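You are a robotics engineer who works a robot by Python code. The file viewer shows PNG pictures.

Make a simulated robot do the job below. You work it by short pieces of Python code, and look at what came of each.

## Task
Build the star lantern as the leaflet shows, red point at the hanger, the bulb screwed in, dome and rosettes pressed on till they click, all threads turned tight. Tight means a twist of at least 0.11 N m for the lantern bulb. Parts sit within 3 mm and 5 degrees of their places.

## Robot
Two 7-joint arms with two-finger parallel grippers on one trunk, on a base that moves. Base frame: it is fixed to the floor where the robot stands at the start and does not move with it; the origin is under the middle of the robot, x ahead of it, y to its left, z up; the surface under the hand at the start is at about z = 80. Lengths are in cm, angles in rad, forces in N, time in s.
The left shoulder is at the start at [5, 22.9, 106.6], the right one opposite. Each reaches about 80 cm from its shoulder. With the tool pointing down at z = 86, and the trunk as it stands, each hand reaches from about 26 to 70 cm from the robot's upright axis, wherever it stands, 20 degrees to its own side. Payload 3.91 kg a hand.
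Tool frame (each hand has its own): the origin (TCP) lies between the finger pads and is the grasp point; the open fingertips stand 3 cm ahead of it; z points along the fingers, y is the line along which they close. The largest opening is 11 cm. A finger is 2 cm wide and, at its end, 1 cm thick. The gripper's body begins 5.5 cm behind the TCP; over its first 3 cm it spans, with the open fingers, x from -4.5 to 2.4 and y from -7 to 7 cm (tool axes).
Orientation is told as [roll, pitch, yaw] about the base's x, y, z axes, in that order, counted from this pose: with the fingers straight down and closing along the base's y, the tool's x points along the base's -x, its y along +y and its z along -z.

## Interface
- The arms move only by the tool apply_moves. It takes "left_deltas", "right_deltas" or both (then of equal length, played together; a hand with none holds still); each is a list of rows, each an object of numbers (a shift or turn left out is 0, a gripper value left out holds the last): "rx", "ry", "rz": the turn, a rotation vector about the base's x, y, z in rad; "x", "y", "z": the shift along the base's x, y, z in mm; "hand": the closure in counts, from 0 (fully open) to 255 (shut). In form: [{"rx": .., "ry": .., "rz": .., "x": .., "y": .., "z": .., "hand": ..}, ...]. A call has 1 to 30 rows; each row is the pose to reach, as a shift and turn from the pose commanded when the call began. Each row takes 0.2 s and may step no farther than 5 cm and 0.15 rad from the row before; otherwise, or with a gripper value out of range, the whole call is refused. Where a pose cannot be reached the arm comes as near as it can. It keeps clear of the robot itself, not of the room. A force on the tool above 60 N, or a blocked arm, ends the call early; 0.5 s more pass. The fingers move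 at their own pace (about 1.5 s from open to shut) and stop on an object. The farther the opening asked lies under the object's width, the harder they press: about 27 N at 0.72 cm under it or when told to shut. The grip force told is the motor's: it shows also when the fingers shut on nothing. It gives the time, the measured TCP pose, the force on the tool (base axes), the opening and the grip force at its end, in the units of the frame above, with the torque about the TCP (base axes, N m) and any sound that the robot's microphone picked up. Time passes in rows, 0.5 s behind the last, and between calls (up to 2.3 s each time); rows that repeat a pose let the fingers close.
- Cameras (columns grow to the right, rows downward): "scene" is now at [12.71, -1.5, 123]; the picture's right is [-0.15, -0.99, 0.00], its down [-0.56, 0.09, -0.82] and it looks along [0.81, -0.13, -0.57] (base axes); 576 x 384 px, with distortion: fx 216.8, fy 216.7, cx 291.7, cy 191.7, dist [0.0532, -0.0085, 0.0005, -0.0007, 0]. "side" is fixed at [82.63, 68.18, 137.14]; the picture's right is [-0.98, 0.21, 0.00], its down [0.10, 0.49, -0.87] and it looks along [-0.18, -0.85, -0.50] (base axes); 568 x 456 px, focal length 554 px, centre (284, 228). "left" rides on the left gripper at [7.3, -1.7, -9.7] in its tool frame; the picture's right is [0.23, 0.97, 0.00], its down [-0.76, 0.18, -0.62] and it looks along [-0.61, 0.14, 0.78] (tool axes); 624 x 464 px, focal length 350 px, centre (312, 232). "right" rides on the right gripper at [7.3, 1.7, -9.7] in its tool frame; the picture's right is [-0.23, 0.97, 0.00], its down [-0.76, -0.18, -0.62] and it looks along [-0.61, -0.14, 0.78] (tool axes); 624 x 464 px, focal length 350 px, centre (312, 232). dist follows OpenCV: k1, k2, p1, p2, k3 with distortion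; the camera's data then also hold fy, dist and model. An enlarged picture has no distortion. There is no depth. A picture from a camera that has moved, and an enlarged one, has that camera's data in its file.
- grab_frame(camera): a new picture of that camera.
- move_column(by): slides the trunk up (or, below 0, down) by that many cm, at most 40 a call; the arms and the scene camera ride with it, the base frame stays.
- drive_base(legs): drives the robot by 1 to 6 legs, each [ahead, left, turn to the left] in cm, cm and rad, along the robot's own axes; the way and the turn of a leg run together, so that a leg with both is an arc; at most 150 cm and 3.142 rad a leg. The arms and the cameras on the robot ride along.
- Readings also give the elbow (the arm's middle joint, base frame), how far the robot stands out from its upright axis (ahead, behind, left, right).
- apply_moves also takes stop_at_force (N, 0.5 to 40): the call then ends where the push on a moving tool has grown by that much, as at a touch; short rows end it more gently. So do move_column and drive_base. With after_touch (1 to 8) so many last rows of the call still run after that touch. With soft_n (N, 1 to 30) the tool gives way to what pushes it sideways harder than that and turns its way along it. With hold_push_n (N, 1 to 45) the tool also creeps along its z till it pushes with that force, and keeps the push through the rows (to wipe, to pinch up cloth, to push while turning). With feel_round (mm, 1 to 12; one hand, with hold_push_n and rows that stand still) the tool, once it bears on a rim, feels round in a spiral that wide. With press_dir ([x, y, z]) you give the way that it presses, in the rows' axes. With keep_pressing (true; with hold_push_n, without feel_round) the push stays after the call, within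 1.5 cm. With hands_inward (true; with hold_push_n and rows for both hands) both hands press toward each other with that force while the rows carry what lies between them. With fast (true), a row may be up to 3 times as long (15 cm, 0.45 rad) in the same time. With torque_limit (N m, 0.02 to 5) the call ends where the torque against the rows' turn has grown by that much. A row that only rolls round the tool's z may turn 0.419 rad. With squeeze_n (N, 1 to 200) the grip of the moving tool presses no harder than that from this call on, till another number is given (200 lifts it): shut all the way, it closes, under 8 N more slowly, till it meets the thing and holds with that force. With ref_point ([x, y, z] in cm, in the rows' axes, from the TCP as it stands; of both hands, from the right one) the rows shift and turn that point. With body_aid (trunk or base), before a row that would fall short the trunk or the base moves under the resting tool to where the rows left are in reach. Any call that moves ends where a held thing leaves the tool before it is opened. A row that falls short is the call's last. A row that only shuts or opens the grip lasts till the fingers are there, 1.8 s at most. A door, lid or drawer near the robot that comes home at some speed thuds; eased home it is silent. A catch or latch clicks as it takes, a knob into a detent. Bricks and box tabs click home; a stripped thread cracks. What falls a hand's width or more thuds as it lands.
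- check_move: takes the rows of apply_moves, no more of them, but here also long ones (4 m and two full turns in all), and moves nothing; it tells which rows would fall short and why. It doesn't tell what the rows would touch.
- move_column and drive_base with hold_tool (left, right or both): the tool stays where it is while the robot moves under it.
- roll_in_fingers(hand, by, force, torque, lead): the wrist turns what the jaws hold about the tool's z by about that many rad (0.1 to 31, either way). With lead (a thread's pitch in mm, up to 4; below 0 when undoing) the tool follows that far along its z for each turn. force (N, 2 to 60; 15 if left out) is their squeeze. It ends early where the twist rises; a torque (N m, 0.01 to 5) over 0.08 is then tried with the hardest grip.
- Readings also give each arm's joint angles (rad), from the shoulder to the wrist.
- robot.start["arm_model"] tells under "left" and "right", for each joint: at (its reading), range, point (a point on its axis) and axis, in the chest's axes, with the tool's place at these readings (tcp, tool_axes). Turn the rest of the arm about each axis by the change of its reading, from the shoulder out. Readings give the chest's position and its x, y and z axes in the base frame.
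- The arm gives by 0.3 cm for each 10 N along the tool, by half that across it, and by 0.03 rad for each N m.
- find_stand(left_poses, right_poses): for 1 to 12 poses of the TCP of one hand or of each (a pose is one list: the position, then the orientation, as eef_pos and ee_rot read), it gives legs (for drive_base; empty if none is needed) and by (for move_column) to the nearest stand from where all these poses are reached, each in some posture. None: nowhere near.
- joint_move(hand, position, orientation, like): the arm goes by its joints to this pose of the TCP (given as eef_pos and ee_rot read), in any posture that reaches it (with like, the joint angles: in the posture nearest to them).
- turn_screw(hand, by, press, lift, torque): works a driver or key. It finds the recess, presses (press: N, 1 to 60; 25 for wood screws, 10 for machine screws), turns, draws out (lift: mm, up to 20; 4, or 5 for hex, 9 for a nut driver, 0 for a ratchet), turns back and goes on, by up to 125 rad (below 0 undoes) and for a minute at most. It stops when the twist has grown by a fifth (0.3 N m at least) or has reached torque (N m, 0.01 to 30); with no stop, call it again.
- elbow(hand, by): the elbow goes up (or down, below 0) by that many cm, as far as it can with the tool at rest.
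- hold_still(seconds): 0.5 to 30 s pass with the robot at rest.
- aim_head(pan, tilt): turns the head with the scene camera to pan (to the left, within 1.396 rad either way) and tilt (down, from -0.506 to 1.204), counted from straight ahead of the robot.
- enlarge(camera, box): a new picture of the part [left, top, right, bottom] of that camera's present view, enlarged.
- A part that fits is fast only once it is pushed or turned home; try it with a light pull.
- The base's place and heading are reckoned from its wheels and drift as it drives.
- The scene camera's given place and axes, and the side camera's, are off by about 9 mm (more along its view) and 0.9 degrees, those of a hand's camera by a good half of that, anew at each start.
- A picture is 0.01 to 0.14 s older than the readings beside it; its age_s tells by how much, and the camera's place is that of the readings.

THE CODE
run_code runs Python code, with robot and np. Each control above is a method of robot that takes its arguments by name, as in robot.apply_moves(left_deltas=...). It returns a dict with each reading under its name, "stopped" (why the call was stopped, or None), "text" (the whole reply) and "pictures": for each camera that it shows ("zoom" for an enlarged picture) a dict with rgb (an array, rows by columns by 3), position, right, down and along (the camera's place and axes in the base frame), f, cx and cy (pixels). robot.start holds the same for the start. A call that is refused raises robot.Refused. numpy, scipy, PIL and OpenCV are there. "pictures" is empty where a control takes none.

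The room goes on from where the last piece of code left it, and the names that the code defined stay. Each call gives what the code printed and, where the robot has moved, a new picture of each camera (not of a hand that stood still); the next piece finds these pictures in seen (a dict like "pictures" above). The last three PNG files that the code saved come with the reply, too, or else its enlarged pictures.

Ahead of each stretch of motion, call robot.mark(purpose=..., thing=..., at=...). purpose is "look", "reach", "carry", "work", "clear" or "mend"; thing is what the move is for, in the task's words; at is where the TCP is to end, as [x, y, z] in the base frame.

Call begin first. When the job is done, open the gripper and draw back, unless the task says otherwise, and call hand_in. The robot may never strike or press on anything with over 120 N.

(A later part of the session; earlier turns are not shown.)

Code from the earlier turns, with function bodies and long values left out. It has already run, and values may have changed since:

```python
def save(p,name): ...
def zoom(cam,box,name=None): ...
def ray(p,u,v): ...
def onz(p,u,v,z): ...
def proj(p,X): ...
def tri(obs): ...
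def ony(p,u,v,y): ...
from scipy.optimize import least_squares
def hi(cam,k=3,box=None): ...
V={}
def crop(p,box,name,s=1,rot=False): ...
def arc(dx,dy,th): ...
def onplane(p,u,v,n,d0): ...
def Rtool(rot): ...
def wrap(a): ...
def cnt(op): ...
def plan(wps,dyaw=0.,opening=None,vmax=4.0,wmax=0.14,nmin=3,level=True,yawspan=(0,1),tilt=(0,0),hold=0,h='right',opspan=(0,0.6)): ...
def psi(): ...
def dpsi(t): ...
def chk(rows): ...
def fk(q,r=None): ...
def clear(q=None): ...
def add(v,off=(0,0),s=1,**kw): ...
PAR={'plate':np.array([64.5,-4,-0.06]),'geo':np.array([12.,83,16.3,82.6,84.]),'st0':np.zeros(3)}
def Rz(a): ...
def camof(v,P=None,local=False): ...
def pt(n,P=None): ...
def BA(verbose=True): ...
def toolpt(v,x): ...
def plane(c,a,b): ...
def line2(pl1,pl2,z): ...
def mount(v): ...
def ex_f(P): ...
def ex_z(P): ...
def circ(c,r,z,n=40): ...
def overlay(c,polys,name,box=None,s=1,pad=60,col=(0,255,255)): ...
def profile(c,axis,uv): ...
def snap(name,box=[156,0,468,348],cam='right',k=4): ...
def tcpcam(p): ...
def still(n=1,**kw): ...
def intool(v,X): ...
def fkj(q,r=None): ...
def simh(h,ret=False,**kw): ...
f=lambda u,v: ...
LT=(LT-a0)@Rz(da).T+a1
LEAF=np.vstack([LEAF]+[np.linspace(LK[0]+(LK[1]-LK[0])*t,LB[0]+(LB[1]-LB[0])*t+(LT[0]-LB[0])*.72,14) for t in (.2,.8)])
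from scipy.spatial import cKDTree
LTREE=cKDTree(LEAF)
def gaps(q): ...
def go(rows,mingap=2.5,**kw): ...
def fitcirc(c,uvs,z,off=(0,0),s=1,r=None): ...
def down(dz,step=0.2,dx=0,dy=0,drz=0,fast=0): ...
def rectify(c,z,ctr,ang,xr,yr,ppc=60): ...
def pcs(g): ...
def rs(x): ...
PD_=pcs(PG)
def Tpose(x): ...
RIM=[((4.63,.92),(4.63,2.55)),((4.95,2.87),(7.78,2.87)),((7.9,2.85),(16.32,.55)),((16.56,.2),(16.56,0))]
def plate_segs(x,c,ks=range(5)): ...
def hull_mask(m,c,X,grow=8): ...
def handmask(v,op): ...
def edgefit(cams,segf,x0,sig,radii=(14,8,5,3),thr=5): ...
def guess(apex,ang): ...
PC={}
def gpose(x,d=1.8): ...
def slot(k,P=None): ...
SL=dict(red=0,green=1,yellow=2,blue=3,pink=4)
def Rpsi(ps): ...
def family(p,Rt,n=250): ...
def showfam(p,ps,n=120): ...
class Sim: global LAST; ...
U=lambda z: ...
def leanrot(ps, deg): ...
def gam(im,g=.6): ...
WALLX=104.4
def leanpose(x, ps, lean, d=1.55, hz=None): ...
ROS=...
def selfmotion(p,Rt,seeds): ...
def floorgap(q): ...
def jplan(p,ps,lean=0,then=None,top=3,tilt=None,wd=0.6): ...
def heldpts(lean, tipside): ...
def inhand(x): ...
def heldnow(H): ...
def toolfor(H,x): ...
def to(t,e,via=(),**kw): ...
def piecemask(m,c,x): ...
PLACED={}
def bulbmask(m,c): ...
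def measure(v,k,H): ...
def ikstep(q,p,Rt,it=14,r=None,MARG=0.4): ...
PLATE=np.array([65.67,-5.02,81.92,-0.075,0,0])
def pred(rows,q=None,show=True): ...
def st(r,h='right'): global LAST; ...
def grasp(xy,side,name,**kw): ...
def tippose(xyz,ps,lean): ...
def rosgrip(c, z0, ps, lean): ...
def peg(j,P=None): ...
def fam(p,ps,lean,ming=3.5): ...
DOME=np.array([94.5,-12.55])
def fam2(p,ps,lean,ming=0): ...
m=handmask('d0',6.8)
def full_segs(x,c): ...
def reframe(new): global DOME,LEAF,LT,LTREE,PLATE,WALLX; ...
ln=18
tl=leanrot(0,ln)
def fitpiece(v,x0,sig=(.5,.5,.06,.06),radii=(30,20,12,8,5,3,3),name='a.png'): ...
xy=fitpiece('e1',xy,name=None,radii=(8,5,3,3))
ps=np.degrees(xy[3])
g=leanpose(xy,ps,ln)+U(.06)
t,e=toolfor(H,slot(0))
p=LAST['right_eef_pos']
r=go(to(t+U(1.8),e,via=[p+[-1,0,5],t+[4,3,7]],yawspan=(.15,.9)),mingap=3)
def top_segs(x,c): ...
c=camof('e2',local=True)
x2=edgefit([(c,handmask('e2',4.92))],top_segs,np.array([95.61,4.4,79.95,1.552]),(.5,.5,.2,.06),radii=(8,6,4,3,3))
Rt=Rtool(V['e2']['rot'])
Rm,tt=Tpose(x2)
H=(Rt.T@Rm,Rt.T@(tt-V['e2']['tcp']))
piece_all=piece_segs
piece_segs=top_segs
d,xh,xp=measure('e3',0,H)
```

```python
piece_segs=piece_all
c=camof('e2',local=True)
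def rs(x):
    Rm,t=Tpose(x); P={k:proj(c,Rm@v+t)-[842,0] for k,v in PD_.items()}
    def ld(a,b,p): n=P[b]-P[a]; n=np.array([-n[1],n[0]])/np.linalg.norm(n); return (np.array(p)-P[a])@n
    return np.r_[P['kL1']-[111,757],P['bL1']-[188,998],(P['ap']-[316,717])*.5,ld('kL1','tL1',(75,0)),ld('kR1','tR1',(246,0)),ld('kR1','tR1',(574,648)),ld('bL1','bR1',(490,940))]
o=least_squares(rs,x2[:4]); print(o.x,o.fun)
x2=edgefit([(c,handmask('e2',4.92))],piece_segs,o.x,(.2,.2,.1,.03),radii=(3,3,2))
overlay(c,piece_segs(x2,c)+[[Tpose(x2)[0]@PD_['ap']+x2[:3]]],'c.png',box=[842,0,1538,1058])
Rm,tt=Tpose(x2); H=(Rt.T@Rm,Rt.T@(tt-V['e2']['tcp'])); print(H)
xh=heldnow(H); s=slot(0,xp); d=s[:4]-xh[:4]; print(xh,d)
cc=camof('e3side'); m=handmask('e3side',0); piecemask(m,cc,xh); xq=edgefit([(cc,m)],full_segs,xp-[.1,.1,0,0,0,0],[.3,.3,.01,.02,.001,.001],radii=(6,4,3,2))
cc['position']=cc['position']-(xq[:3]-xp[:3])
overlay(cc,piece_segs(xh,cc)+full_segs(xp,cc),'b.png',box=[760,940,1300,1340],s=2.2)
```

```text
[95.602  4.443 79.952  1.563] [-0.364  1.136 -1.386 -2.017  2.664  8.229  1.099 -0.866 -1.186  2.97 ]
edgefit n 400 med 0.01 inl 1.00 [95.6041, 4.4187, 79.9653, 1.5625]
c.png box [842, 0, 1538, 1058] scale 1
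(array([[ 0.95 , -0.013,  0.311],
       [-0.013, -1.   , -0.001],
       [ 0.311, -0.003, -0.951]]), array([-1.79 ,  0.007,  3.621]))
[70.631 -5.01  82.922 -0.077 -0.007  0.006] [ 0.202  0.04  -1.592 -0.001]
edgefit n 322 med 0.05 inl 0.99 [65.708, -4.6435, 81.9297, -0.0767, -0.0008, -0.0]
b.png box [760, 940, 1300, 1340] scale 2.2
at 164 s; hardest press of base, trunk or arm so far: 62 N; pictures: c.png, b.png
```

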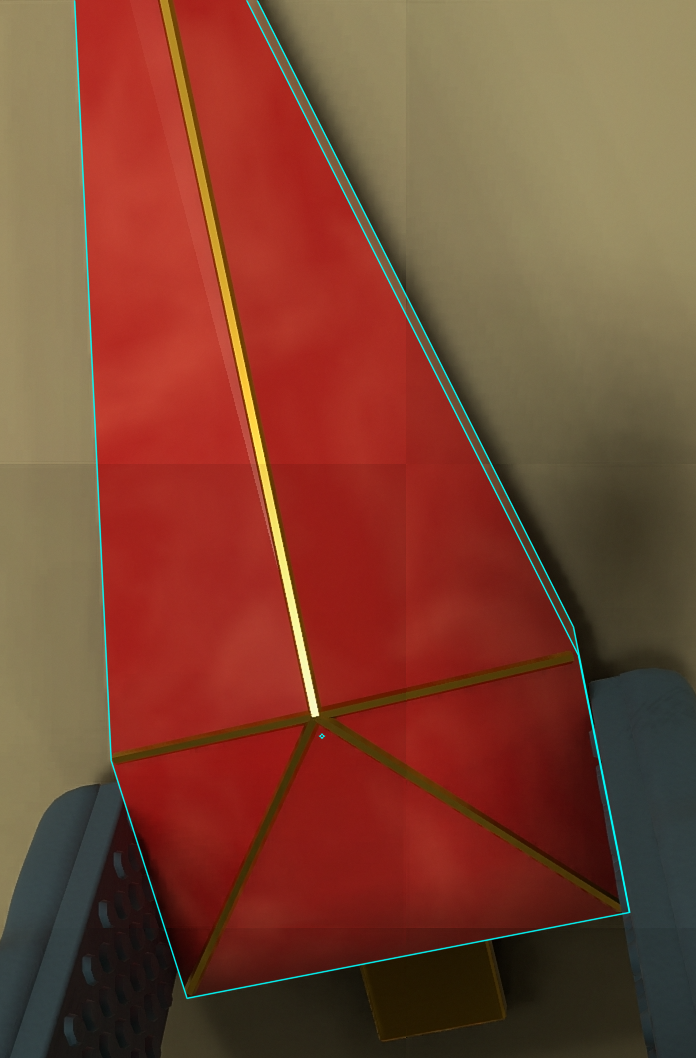

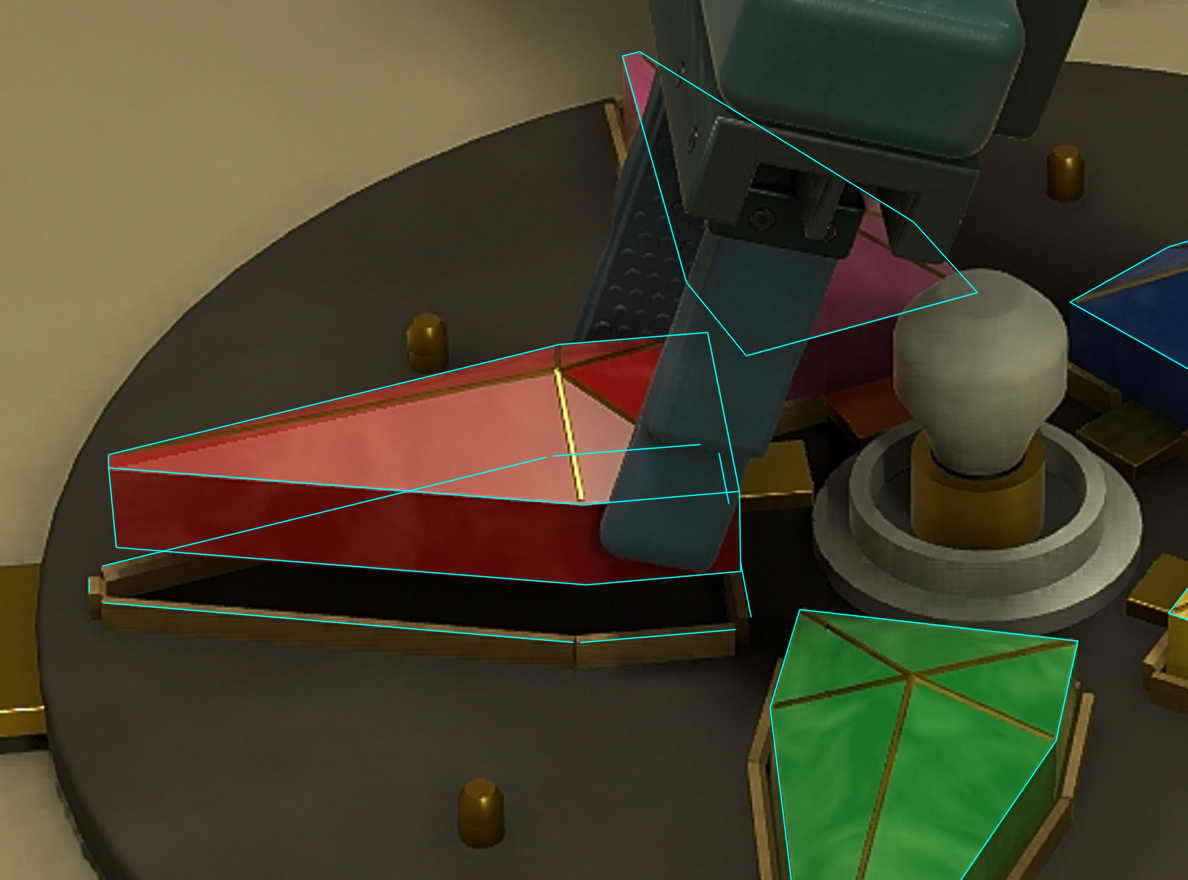

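```python
print('seat at',LAST['right_eef_pos'][2]+d[2])
r=go(down(-d[2]+0.25,0.18,dx=d[0]*.9,dy=d[1],drz=d[3],fast=0.6),stop_at_force=3.5,mingap=2)
d,xh,xp=measure('e4',0,H)
```

```text
seat at 85.32371124982153
pred n 9 gaps [ 7.3  7.1 16.5 16.2 28.2] end [7.3 7.1] q [ 1.15  1.47 -1.9   2.12 -2.37  1.13  2.17] ez 121 margin q4 0.35 err 0.00 dq 0.00
stopped: stopped in row 9 (right hand): the force on the tool changed by as much as was asked; the commanded pose now lies on the row's line, as far along as the tool got t 167.0
 pos [71.332 -4.899 85.289] rot [0.002 0.318 3.051] F [-0.2, 0.0, -0.3] T [-0.03, -0.02, 0.01] open 4.92 grip 21.1
 q [1.143, 1.471, -1.892, 2.128, -2.375, 1.145, 2.171] elbow [72.48, -27.62, 120.89] base [20.38, -12.54, 1.112] chest z 123.38
 psi -5.2 gaps [ 7.3  7.1 16.7 16.6 28.4]
e4 mount [ 7.303  1.706 -9.69 ] [0. 0. 0.]
edgefit n 398 med 0.00 inl 1.00 [70.7537, -4.86, 81.2903, -0.0789, -0.0034, -0.0021]
edgefit n 318 med 0.01 inl 1.00 [65.8292, -4.5306, 81.9079, -0.0779, -0.0005, 0.0001]
slip in hand [-0.011  0.002  0.    -0.001] 
HAND CAM: slot - piece [ 0.06  -0.06   0.018  0.001]
a.png box [0, 0, 2496, 1400] scale 0.5
edgefit n 16 med 0.26 inl 1.00 [65.7516, -4.6805, 81.9079, -0.0768, -0.0004, 0.0001]
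edgefit n 2 med 0.07 inl 1.00 [65.8194, -4.5222, 81.9079, -0.0779, -0.0005, 0.0001]
edgefit n 123 med 0.04 inl 1.00 [70.7483, -4.7529, 81.3825, -0.0746, -0.0042, -0.0006]
fixed cams: piece minus hand cam [-0.005  0.107  0.092  0.004 -0.001  0.001]
b.png box [747, 1064, 1152, 1299] scale 2.5
at 167 s; hardest press of base, trunk or arm so far: 62 N; pictures: scene, right, side, a.png, b.png
```

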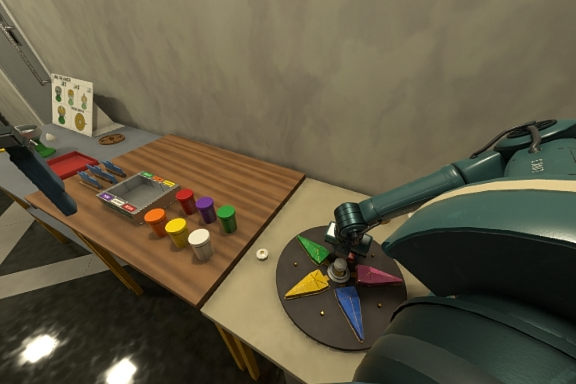

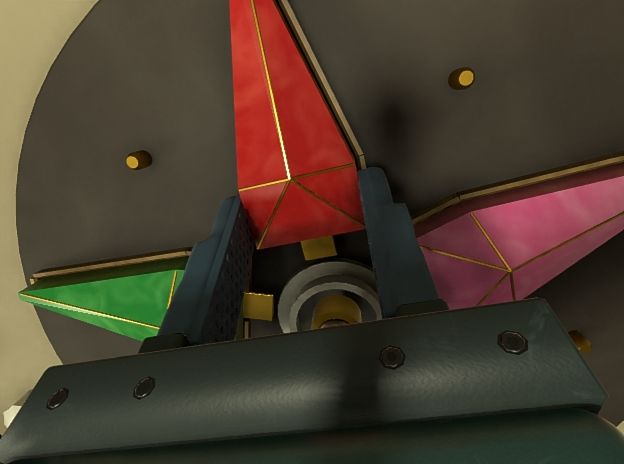

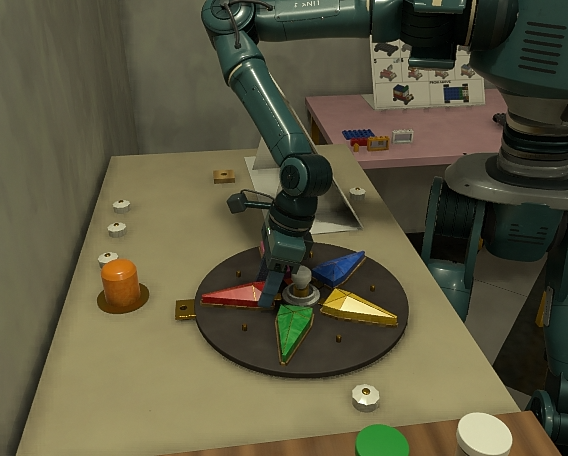

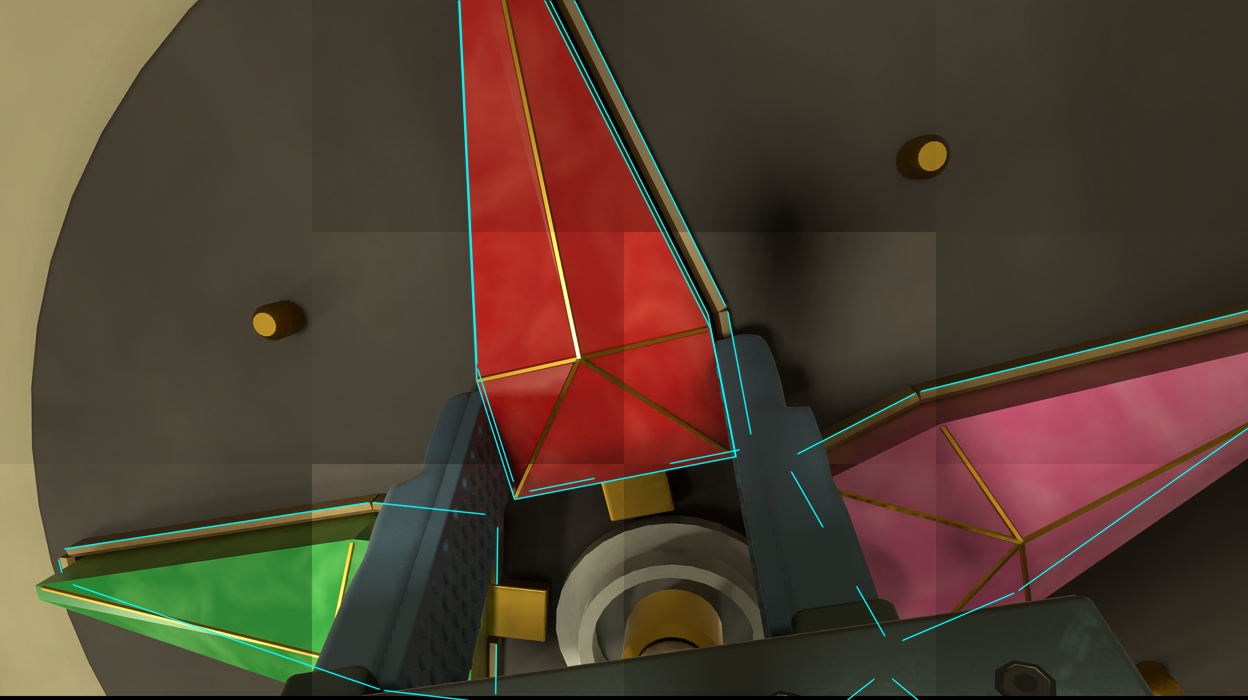

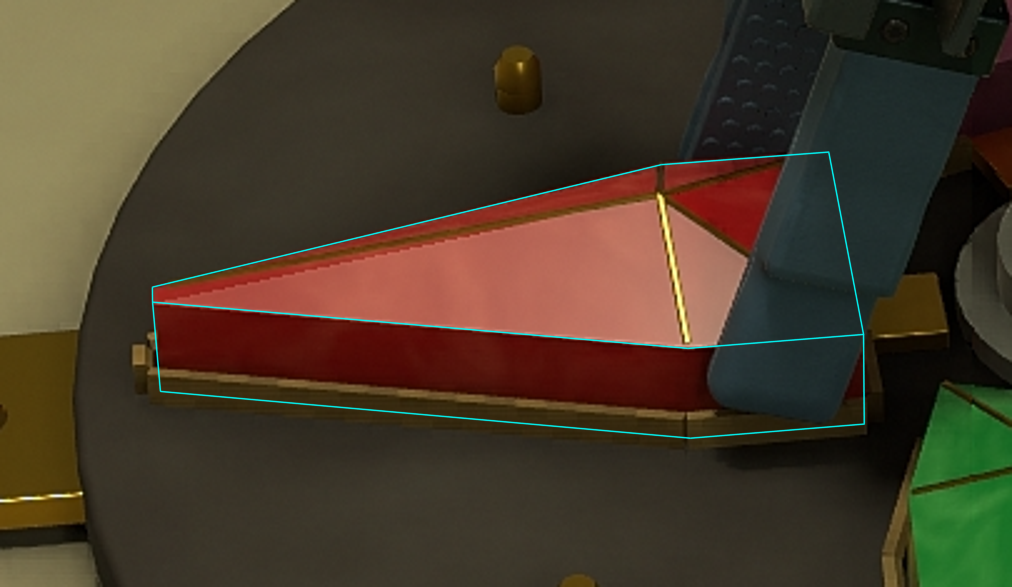

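```python
PLATE[:2]=[65.84,-4.57]; PLATE[3]=-.0775
PLACED['red']=slot(0); p=LAST['right_eef_pos']
robot.mark(purpose="clear",thing="red point",at=(p+U(7)).round(1).tolist())
r=go(still(1,hand=cnt(6.6)),mingap=2)
assert r['right_opening']>6.1
g=np.array([*DOME,85.3]); robot.mark(purpose="reach",thing="dome",at=g.round(1).tolist())
r=go(plan([p+[.5,0,6],g+[-10,3,9],g+U(6.8)],dpsi(90),yawspan=(.12,.8),opening=8.0,opspan=(.35,1)),mingap=3)
snap('m1',[0,0,624,348]); c=camof('m1',local=True)
overlay(c,[circ(DOME,4.3,80.27),circ(DOME,2.8,85.4),circ(DOME,2.8,80.27)],'a.png',s=1.2)
snap('m1s',[142,228,426,456],cam='side'); cc=camof('m1s'); xq=edgefit([(cc,handmask('m1s',0))],full_segs,PLATE-[.1,.05,0,0,0,0],[.3,.3,.01,.02,.001,.001],radii=(6,4,3,2))
overlay(cc,full_segs(xq,cc),'b.png',s=1.5)
```

```text
pred n 1 gaps [ 7.3  7.1 16.7 16.6 28.4] end [7.3 7.1] q [ 1.14  1.47 -1.89  2.13 -2.38  1.14  2.17] ez 121 margin q4 0.39 err 0.00 dq 0.00
stopped: None t 167.7
 pos [71.33  -4.897 85.289] rot [0.002 0.318 3.051] F [0.4, 0.3, -0.2] T [0.02, 0.02, 0.0] open 6.61 grip 0.0
 q [1.143, 1.471, -1.892, 2.128, -2.375, 1.145, 2.173] elbow [72.48, -27.62, 120.89] base [20.37, -12.54, 1.112] chest z 123.39
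 > right_mean force: [-0.23, -0.14, 0.08]
 psi -5.2 gaps [ 7.3  7.1 16.7 16.6 28.4]
pred n 21 gaps [ 7.3  7.1 15.3 15.4  3.6] end [ 8.2 12.4] q [ 1.28  1.52 -1.7   1.15 -1.4   1.18 -0.86] ez 122 margin q4 0.29 err 0.00 dq 0.13
stopped: None t 172.3
 pos [ 94.62  -12.246  92.18 ] rot [-0.    -0.003 -1.567] F [-0.2, -0.3, -0.2] T [0.02, 0.02, 0.0] open 8.02 grip 0.1
 q [1.236, 1.522, -1.655, 1.145, -1.407, 1.185, -0.866] elbow [72.29, -28.44, 122.03] base [20.37, -12.54, 1.112] chest z 123.41
 psi 90.2 gaps [ 8.1 12.4 29.7 28.1  3.5]
m1 mount [ 7.303  1.707 -9.69 ] [ 0. -0. -0.]
a.png box [904, 137, 1566, 881] scale 1.2
edgefit n 392 med 0.02 inl 0.99 [65.7154, -4.6372, 81.9198, -0.0751, 0.0001, 0.0002]
b.png box [747, 903, 1648, 1482] scale 1.5
at 172 s; hardest press of base, trunk or arm so far: 62 N; pictures: scene, right, side, a.png, b.png
```

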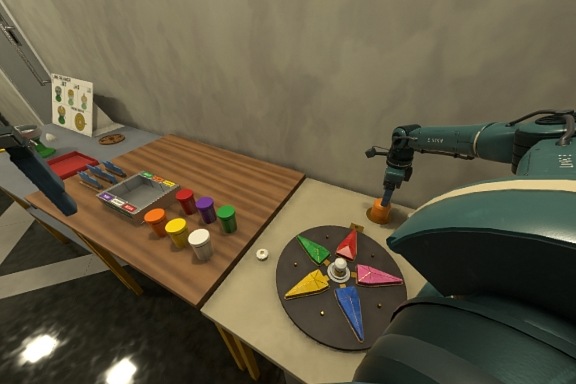

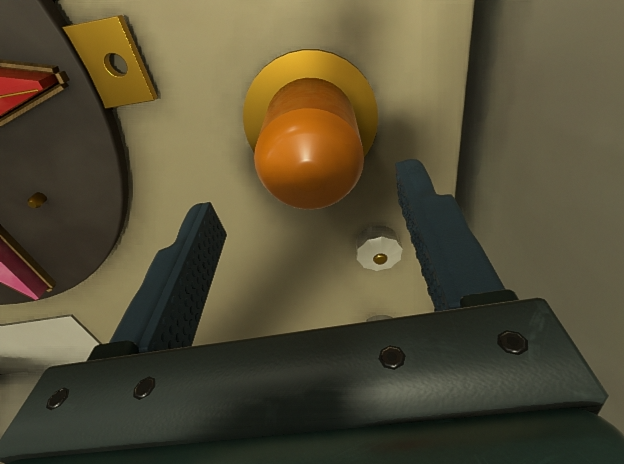

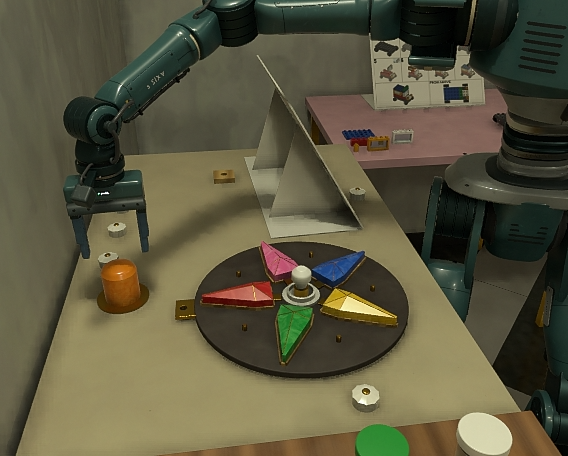

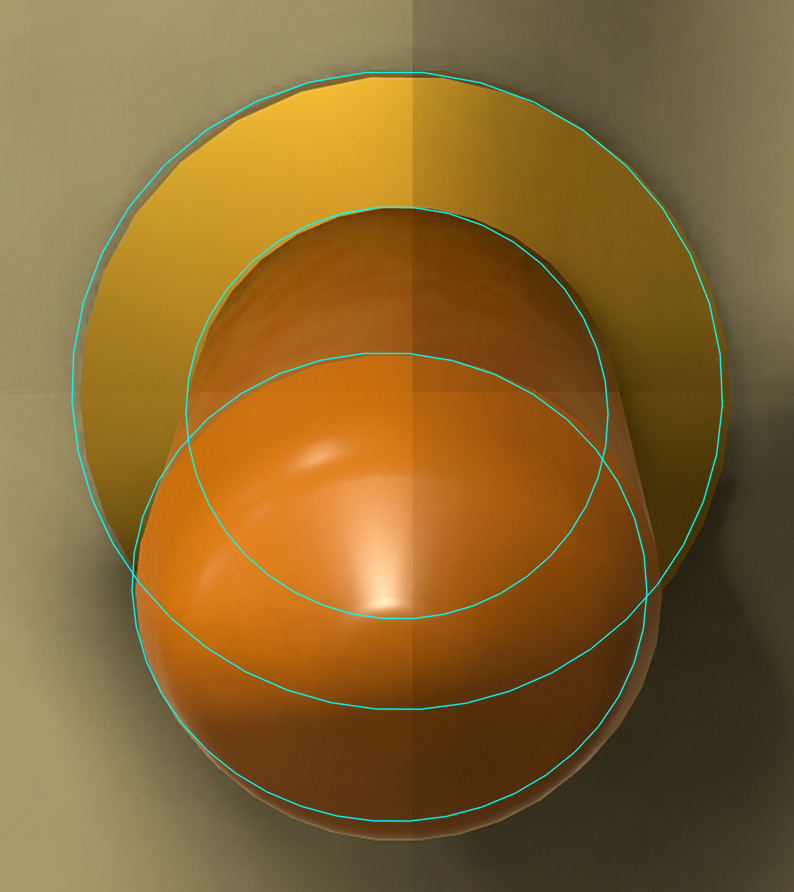

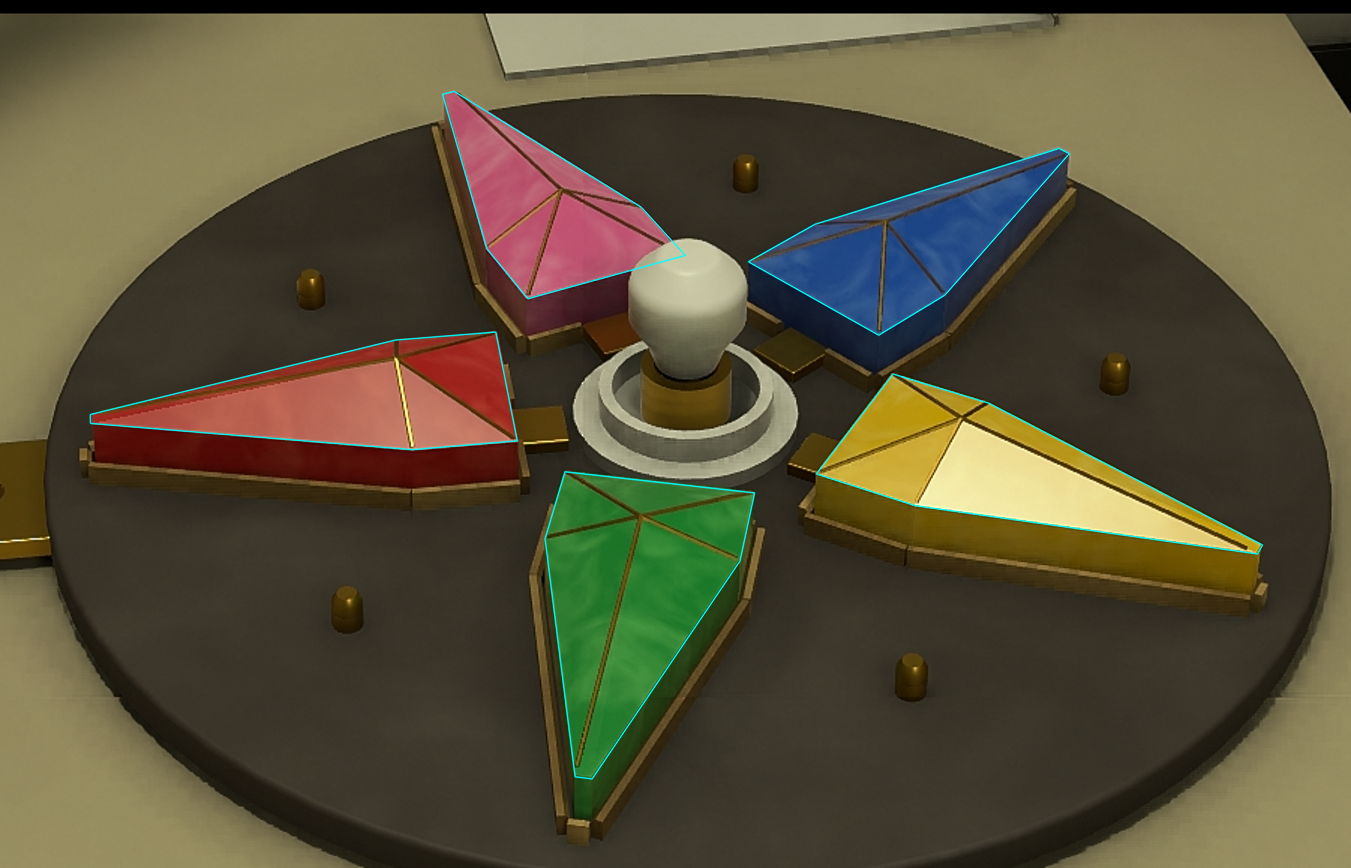

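```python
def arc_segs(x,c,r,z,half,n=48):
    Rm,t=Tpose(x); v=Rm.T@(c['position']-t); a0=np.arctan2(v[1],v[0]); a=a0+np.radians(np.linspace(-half,half,max(3,int(n*half/180))+1))
    P=np.stack([r*np.cos(a),r*np.sin(a),0*a+z],1)@Rm.T+t; return list(zip(P[:-1],P[1:]))
def dome_segs(x,c): return arc_segs(x,c,4.29,.3,110)+arc_segs(x,c,2.84,.3,60)
xd=edgefit([(c,handmask('m1',8))],dome_segs,np.array([DOME[0]+.09,DOME[1]-.03,79.95,0]),(.3,.3,.03,1e-4),radii=(8,5,4,3))
overlay(c,dome_segs(xd,c),'c.png',s=1.2)
g=np.array([xd[0],xd[1],85.35])
r=go(plan([g+U(3.5),g],vmax=2.2))
assert r['stopped'] is None and np.linalg.norm(LAST['right_eef_pos']-g)<.35
r=go(still(1,hand=255),squeeze_n=27)
snap('m2'); c=camof('m2',local=True)
xd2=edgefit([(c,handmask('m2',LAST['right_opening']))],dome_segs,xd,(.3,.3,.05,1e-4),radii=(20,12,8,5,4,3))
overlay(c,dome_segs(xd2,c)+arc_segs(xd2,c,2.85,5.45,180),'a.png',s=1); H=inhand(xd2); print(H)
```

```text
edgefit n 187 med 0.47 inl 0.99 [94.7608, -12.2815, 79.9712, 0.0]
c.png box [911, 140, 1571, 651] scale 1.2
pred n 6 gaps [ 6.8 11.  29.7 28.1  3.4] end [ 6.8 11. ] q [ 1.1   1.4  -1.73  0.99 -1.26  1.   -0.95] ez 120 margin q6 0.82 err 0.00 dq 0.03
stopped: None t 174.0
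 pos [ 94.839 -12.082  85.355] rot [-0.    -0.003 -1.567] F [-0.4, -0.4, -0.2] T [0.01, 0.02, -0.04] open 8.02 grip 0.0
 q [1.08, 1.396, -1.71, 0.99, -1.274, 1.012, -0.944] elbow [73.15, -25.59, 119.75] base [20.37, -12.54, 1.112] chest z 123.41
 psi 90.2 gaps [ 6.8 10.9 30.1 30.1  3.4]
pred n 1 gaps [ 6.8 10.9 30.1 30.1  3.4] end [ 6.8 10.9] q [ 1.08  1.4  -1.71  0.99 -1.27  1.01 -0.94] ez 120 margin q3 0.86 err 0.00 dq 0.00
stopped: None t 175.1
 pos [ 94.816 -12.091  85.353] rot [ 0.    -0.003 -1.567] F [-0.2, -0.4, -0.1] T [0.0, 0.01, 0.02] open 5.6 grip 26.6
 q [1.08, 1.396, -1.709, 0.993, -1.274, 1.012, -0.944] elbow [73.15, -25.59, 119.75] base [20.38, -12.54, 1.112] chest z 123.41
 > right_mean force: [0.22, -0.06, -0.14]
 psi 90.2 gaps [ 6.8 10.9 30.1 30.   3.4]
m2 mount [ 7.303  1.707 -9.69 ] [0. 0. 0.]
edgefit n 213 med 0.49 inl 1.00 [94.8004, -12.1402, 79.98, 0.0]
a.png box [806, 292, 1638, 1259] scale 1
(array([[-0.004,  1.   , -0.003],
       [ 1.   ,  0.004,  0.   ],
       [ 0.   , -0.003, -1.   ]]), array([-0.032, -0.018,  5.373]))
at 175 s; hardest press of base, trunk or arm so far: 62 N; pictures: scene, right, side, c.png, a.png
```

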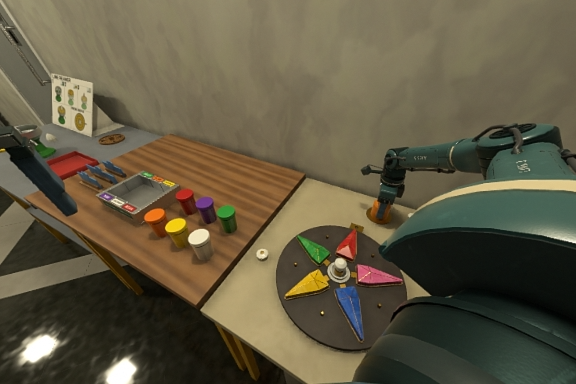

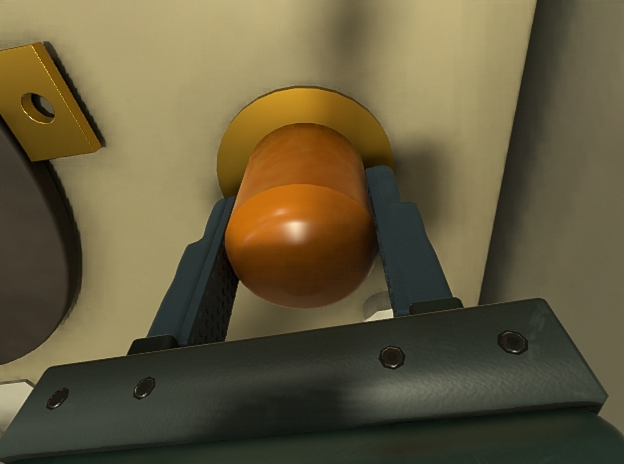

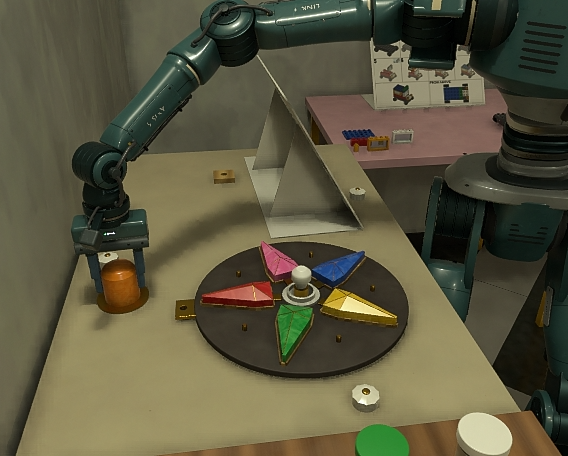

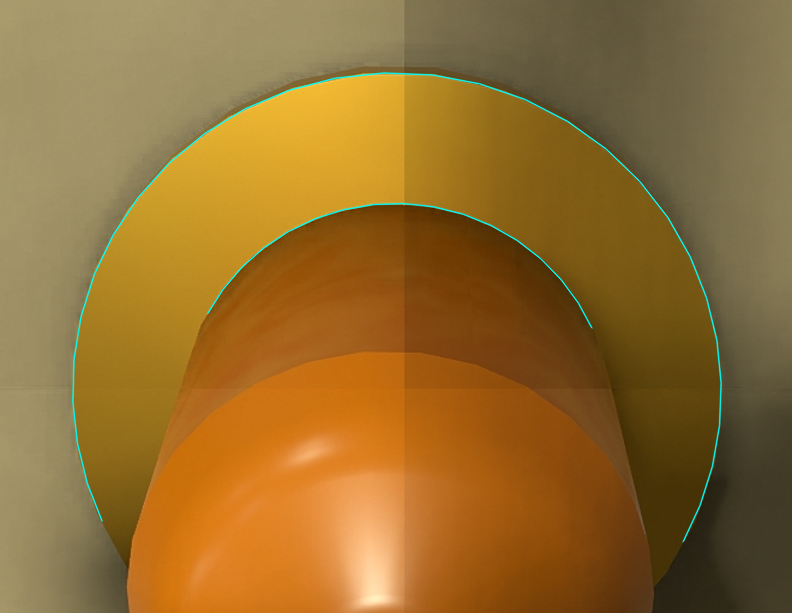

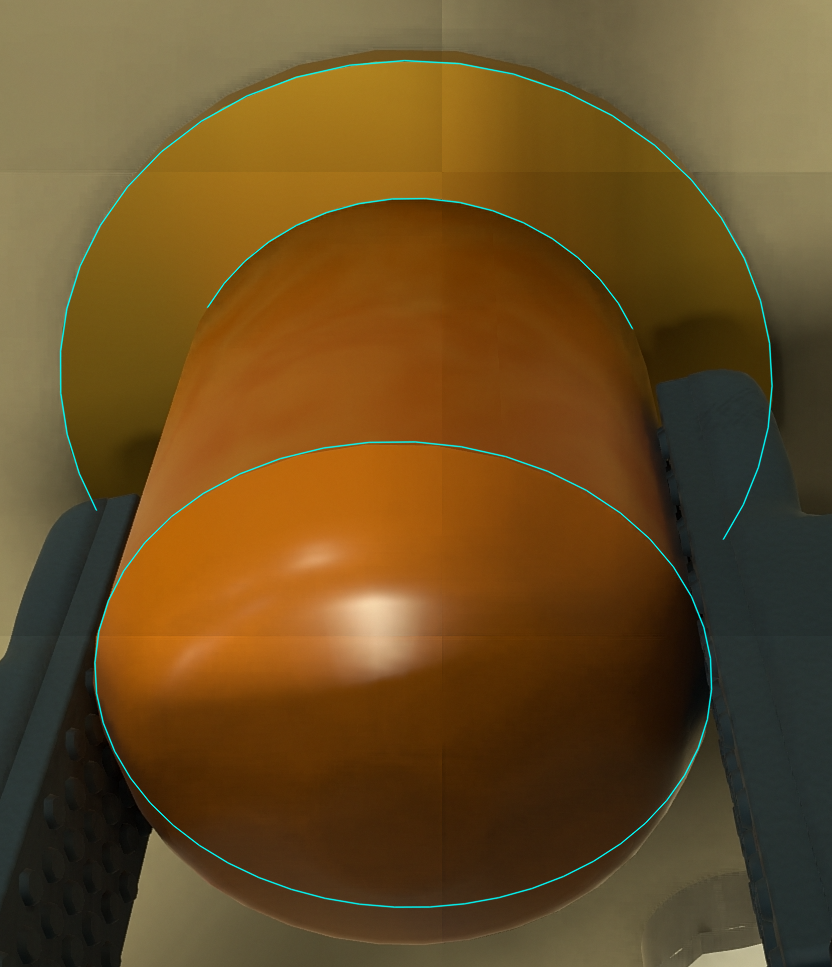

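```python
DOME=None; p=LAST['right_eef_pos']; t=np.array([PLATE[0]+.02,PLATE[1]+.03,81.72+5.37])
robot.mark(purpose="carry",thing="dome",at=t.round(1).tolist())
rows=plan([p+[-1.5,.3,5],t+[8,-2,9.5],t+U(7.6)],vmax=3.6)
last=rows[-1]; rows+=[dict(last,z=last['z']-10*z) for z in (.2,.7,1.6,2.8,4.0,4.9,5.3)]
r=go(rows,mingap=3)
def domemask(m,c,x): hull_mask(m,c,np.vstack([circ(x,4.3,x[2]),circ(x,4.3,x[2]+.3)])); hull_mask(m,c,np.vstack([circ(x,2.9,x[2]),circ(x,2.9,x[2]+6),circ(x,1.5,x[2]+7.2)]))
def measure2(v,H,segs,maskf,target):
    snap(v,[0,0,624,348]); c=camof(v,local=True); xh=heldnow(H); m=handmask(v,LAST['right_opening'])
    xh2=edgefit([(c,m)],segs,xh,(.1,.1,.1,1e-4,1e-4,1e-4),radii=(8,5,3,3)); maskf(m,c,xh2)
    for f,x in MASKS: f(m,c,x)
    xp=edgefit([(c,m)],all_segs,PLATE,[.3,.3,.1,.02,.002,.002],radii=(12,8,5,4,3,3))
    d=target(xp)-xh2[:3]; print('slip in hand',(xh2-xh)[:3],'tilt',xh[4:],'\nHAND CAM: seat - part',d)
    overlay(c,all_segs(xp,c)+segs(xh2,c),'a.png',box=[0,0,2496,1400],s=.5)
    snap(v+'s',[142,228,426,456],cam='side'); cc=camof(v+'s'); m=handmask(v+'s',0); maskf(m,cc,xh2)
    for f,x in MASKS: f(m,cc,x)
    xq=edgefit([(cc,m)],all_segs,SIDEP,[.3,.3,.01,.02,.001,.001],radii=(4,3,2))
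    cc['position']=cc['position']-(target(xq)-target(xp)); overlay(cc,segs(xh2,cc),'b.png',s=3,pad=70)
    return d,xh2,xp
def all_segs(x,c):
    S=full_segs(x,c); Rm,t=Tpose(x)
    for k in range(5):
        Rk=Rm@Rz(np.radians(72*k))
        for a,b in RIM[1:3]:
            for s in (1,-1):
                A=Rk@[a[0],s*a[1],0]+t; B=Rk@[b[0],s*b[1],0]+t; n=s*np.cross([0,0,1],B-A)
                if n@(c['position']-A)>0: S.append((A,B))
    return S
MASKS=[]; SIDEP=xq.copy()
d,xh,xp=measure2('m3',H,dome_segs,domemask,lambda x:np.array([x[0],x[1],x[2]-.2]))
```

```text
pred n 22 gaps [ 6.8  7.7 16.1 16.2  3.5] end [8.3 7.7] q [ 1.12  1.58 -1.72  2.23 -1.96  1.1   0.28] ez 122 margin q4 0.20 err 0.00 dq 0.07
stopped: None t 179.9
 pos [65.934 -4.856 89.28 ] rot [ 0.    -0.004 -1.568] F [0.4, 0.2, -0.4] T [0.02, 0.04, 0.0] open 5.6 grip 26.5
 q [1.091, 1.585, -1.693, 2.227, -1.962, 1.105, 0.276] elbow [71.42, -30.58, 122.37] base [20.37, -12.54, 1.112] chest z 123.41
 psi 90.1 gaps [ 8.4  7.6 16.  16.7 32.8]
m3 mount [ 7.303  1.707 -9.689] [-0.  0. -0.]
edgefit n 214 med 0.49 inl 0.98 [65.9197, -4.9028, 83.9261, -0.0017, -0.0009, -0.0]
edgefit n 974 med 0.42 inl 0.84 [65.7311, -4.6468, 81.8335, -0.0802, 0.0048, 0.0164]
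slip in hand [0.001 0.007 0.019] tilt [-0.001 -0.   ] 
HAND CAM: seat - part [-0.189  0.256 -2.293]
a.png box [0, 0, 2496, 1400] scale 0.5
edgefit n 523 med 0.47 inl 1.00 [65.726, -4.6515, 81.9195, -0.0758, 0.0002, 0.0005]
b.png box [1024, 1030, 1375, 1256] scale 3
at 180 s; hardest press of base, trunk or arm so far: 62 N; pictures: scene, right, side, a.png, b.png
```

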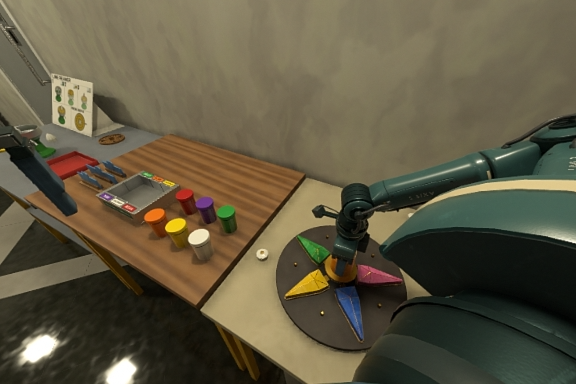

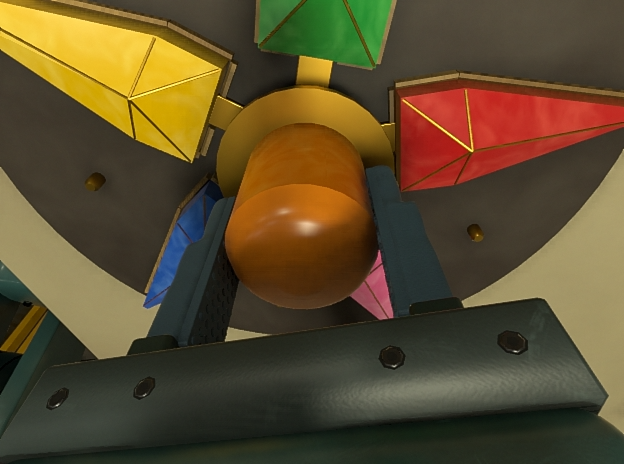

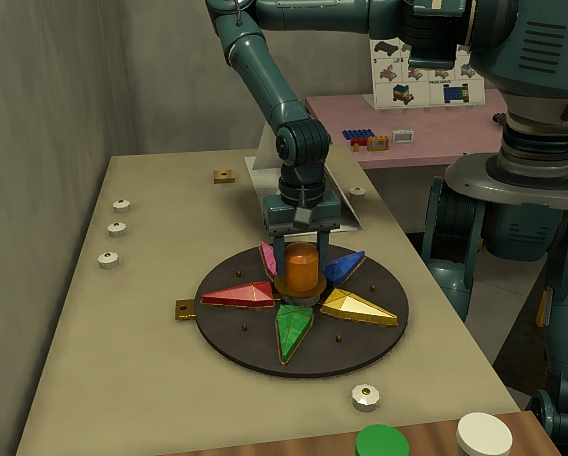

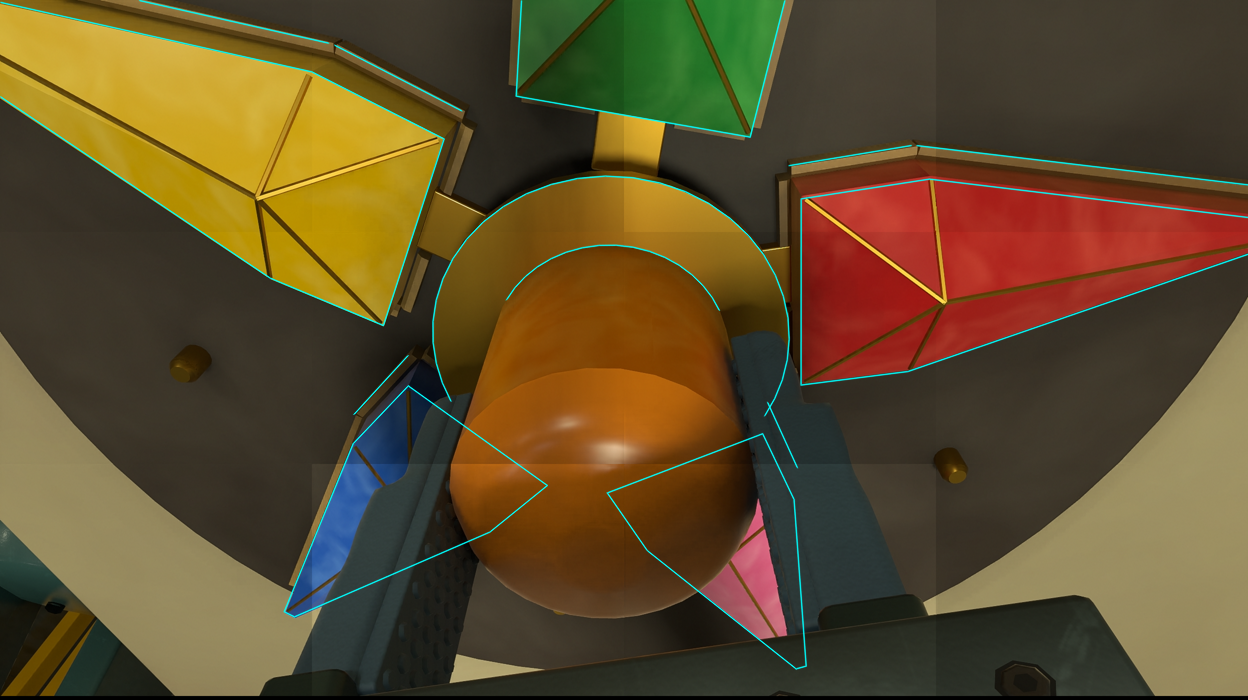

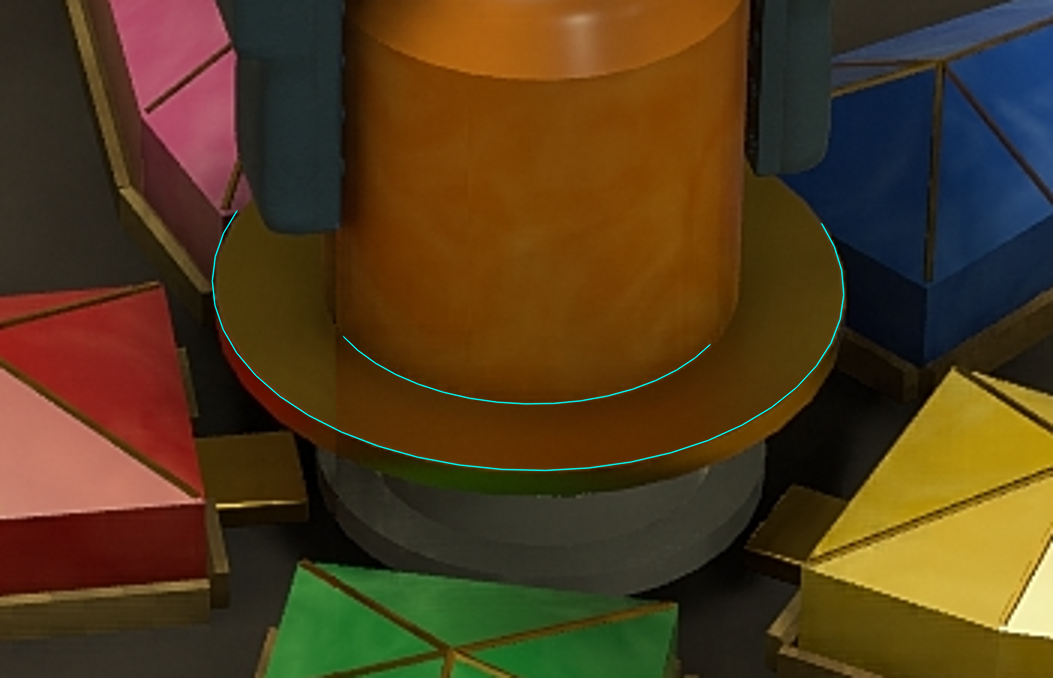

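```python
def fixed_segs(x,c):
    S=plate_segs(x,c); Rm,t=Tpose(x)
    for j in range(5):
        if j in DONE: continue
        a=np.radians(36+72*j); P=circ([12.18*np.cos(a),12.18*np.sin(a)],.245,.33,10)@Rm.T+t; S+=list(zip(P[:-1],P[1:]))
    return S
DONE=[]
def platefit(v,op,masks,x0=None,radii=(12,8,5,4,3,3),local=True):
    c=camof(v,local=local); m=handmask(v,op); x0=np.array((PLATE if x0 is None else x0)[:4])
    for f,x in masks: f(m,c,x)
    x1=edgefit([(c,m)],all_segs,x0,[.3,.3,.1,.02],radii=radii)
    for k in range(5): 
        Rm,t=Tpose(slot(k,x1)); hull_mask(m,c,[Rm@(w+[0,0,.6*(w[2]==0)])+t for n,w in PD_.items() if n[0] in 'bkt' or n=='ap'],grow=5)
    x2=edgefit([(c,m)],fixed_segs,x1,[.2,.2,.1,.01],radii=(5,4,3,3))
    return c,x1,x2
c,x1,x2=platefit('m3',5.6,[(domemask,xh)]); print(x1[:3]-xh[:3],x2[:3]-xh[:3])
overlay(c,fixed_segs(x2,c),'a.png',box=[200,0,2300,1100],s=.7)
```

```text
edgefit n 1040 med 0.50 inl 0.88 [65.7387, -4.6346, 81.8493, -0.0778]
edgefit n 474 med 0.02 inl 0.98 [65.7946, -4.6532, 81.8665, -0.0781]
[-0.181  0.268 -2.077] [-0.125  0.25  -2.06 ]
a.png box [200, 0, 2300, 1100] scale 0.7
at 180 s; hardest press of base, trunk or arm so far: 62 N; pictures: a.png
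```

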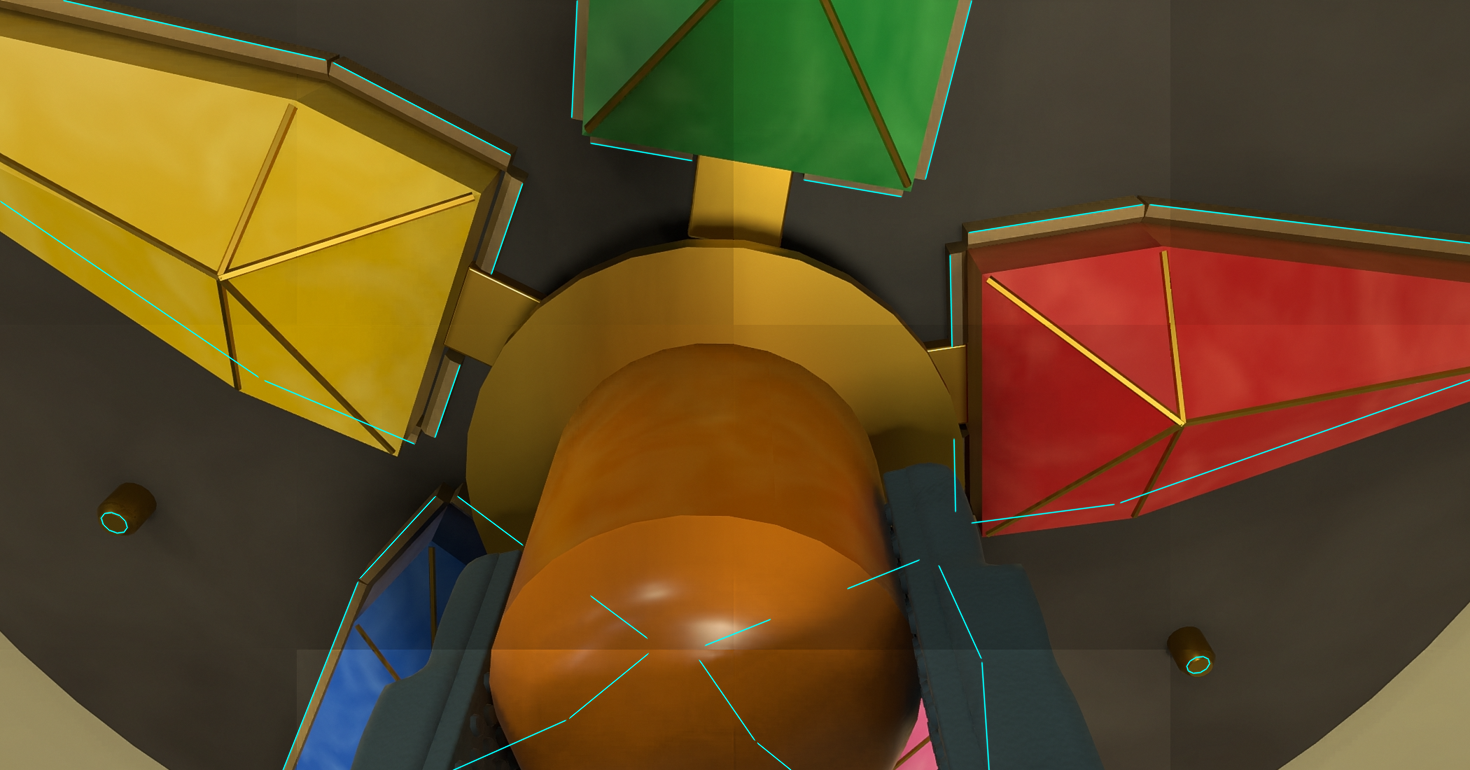

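```python
d=x2[:3]-xh[:3]-U(.2); print('seat at',LAST['right_eef_pos'][2]+d[2])
r=go(down(-d[2]+0.1,0.15,dx=d[0],dy=d[1]*.92,fast=0.8),stop_at_force=3.5,mingap=2)
def measure3(v,H,segs,maskf,target,radii=(12,8,5,4,3,3)):
    snap(v,[0,0,624,348]); c=camof(v,local=True); xh=heldnow(H); m=handmask(v,LAST['right_opening'])
    xh2=edgefit([(c,m)],segs,xh,(.1,.1,.1,1e-5,1e-5,1e-5),radii=(8,5,3,3))
    c,x1,xp=platefit(v,LAST['right_opening'],MASKS+[(maskf,xh2)],radii=radii)
    d=target(xp)-xh2[:3]; print('slip in hand',(xh2-xh)[:3],'tilt',xh[4:],'\nHAND CAM: seat - part',d,'(by points',target(x1)-xh2[:3],')')
    overlay(c,fixed_segs(xp,c)+segs(xh2,c),'a.png',box=[0,0,2496,1400],s=.5)
    snap(v+'s',[142,228,426,456],cam='side'); cc=camof(v+'s'); m=handmask(v+'s',0); maskf(m,cc,xh2)
    for f,x in MASKS: f(m,cc,x)
    xq=edgefit([(cc,m)],all_segs,SIDEP[:4],[.3,.3,.003,.02],radii=(4,3,2))
    cc['position']=cc['position']-(target(xq)-target(x1)); overlay(cc,segs(xh2,cc),'b.png',s=3,pad=70)
    return d,xh2,xp
dome_t=lambda x:np.array([x[0],x[1],x[2]-.2])
d,xh,xp=measure3('m4',H,dome_segs,domemask,dome_t)
```

```text
seat at 87.02021151125479
pred n 13 gaps [ 7.8  7.2 16.1 16.8 32.9] end [7.8 7.2] q [ 1.06  1.53 -1.73  2.18 -2.01  1.05  0.31] ez 122 margin q4 0.29 err 0.00 dq 0.01
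stopped: stopped in row 12 (right hand): the force on the tool changed by as much as was asked; the commanded pose now lies on the row's line, as far along as the tool got t 182.8
 pos [65.765 -4.567 87.393] rot [ 0.001 -0.003 -1.569] F [-1.8, 0.4, -0.4] T [0.0, -0.03, -0.04] open 5.6 grip 27.1
 q [1.056, 1.539, -1.714, 2.187, -2.004, 1.061, 0.305] elbow [72.22, -29.5, 121.92] base [20.37, -12.54, 1.112] chest z 123.41
 psi 90.1 gaps [ 7.9  7.3 16.3 17.2 33. ]
m4 mount [ 7.303  1.707 -9.689] [0. 0. 0.]
edgefit n 199 med 0.49 inl 0.99 [65.7529, -4.6092, 82.0349, -0.0021, 0.0, -0.0004]
edgefit n 1013 med 0.50 inl 0.89 [65.7146, -4.6407, 81.9117, -0.0782]
edgefit n 521 med 0.01 inl 0.98 [65.7691, -4.6586, 81.9246, -0.0783]
slip in hand [0.001 0.007 0.015] tilt [ 0. -0.] 
HAND CAM: seat - part [ 0.016 -0.049 -0.31 ] (by points [-0.038 -0.032 -0.323] )
a.png box [0, 0, 2496, 1400] scale 0.5
edgefit n 504 med 0.48 inl 1.00 [65.7283, -4.6485, 81.9198, -0.0756]
b.png box [1030, 1072, 1378, 1300] scale 3
at 183 s; hardest press of base, trunk or arm so far: 62 N; pictures: scene, right, side, a.png, b.png
```

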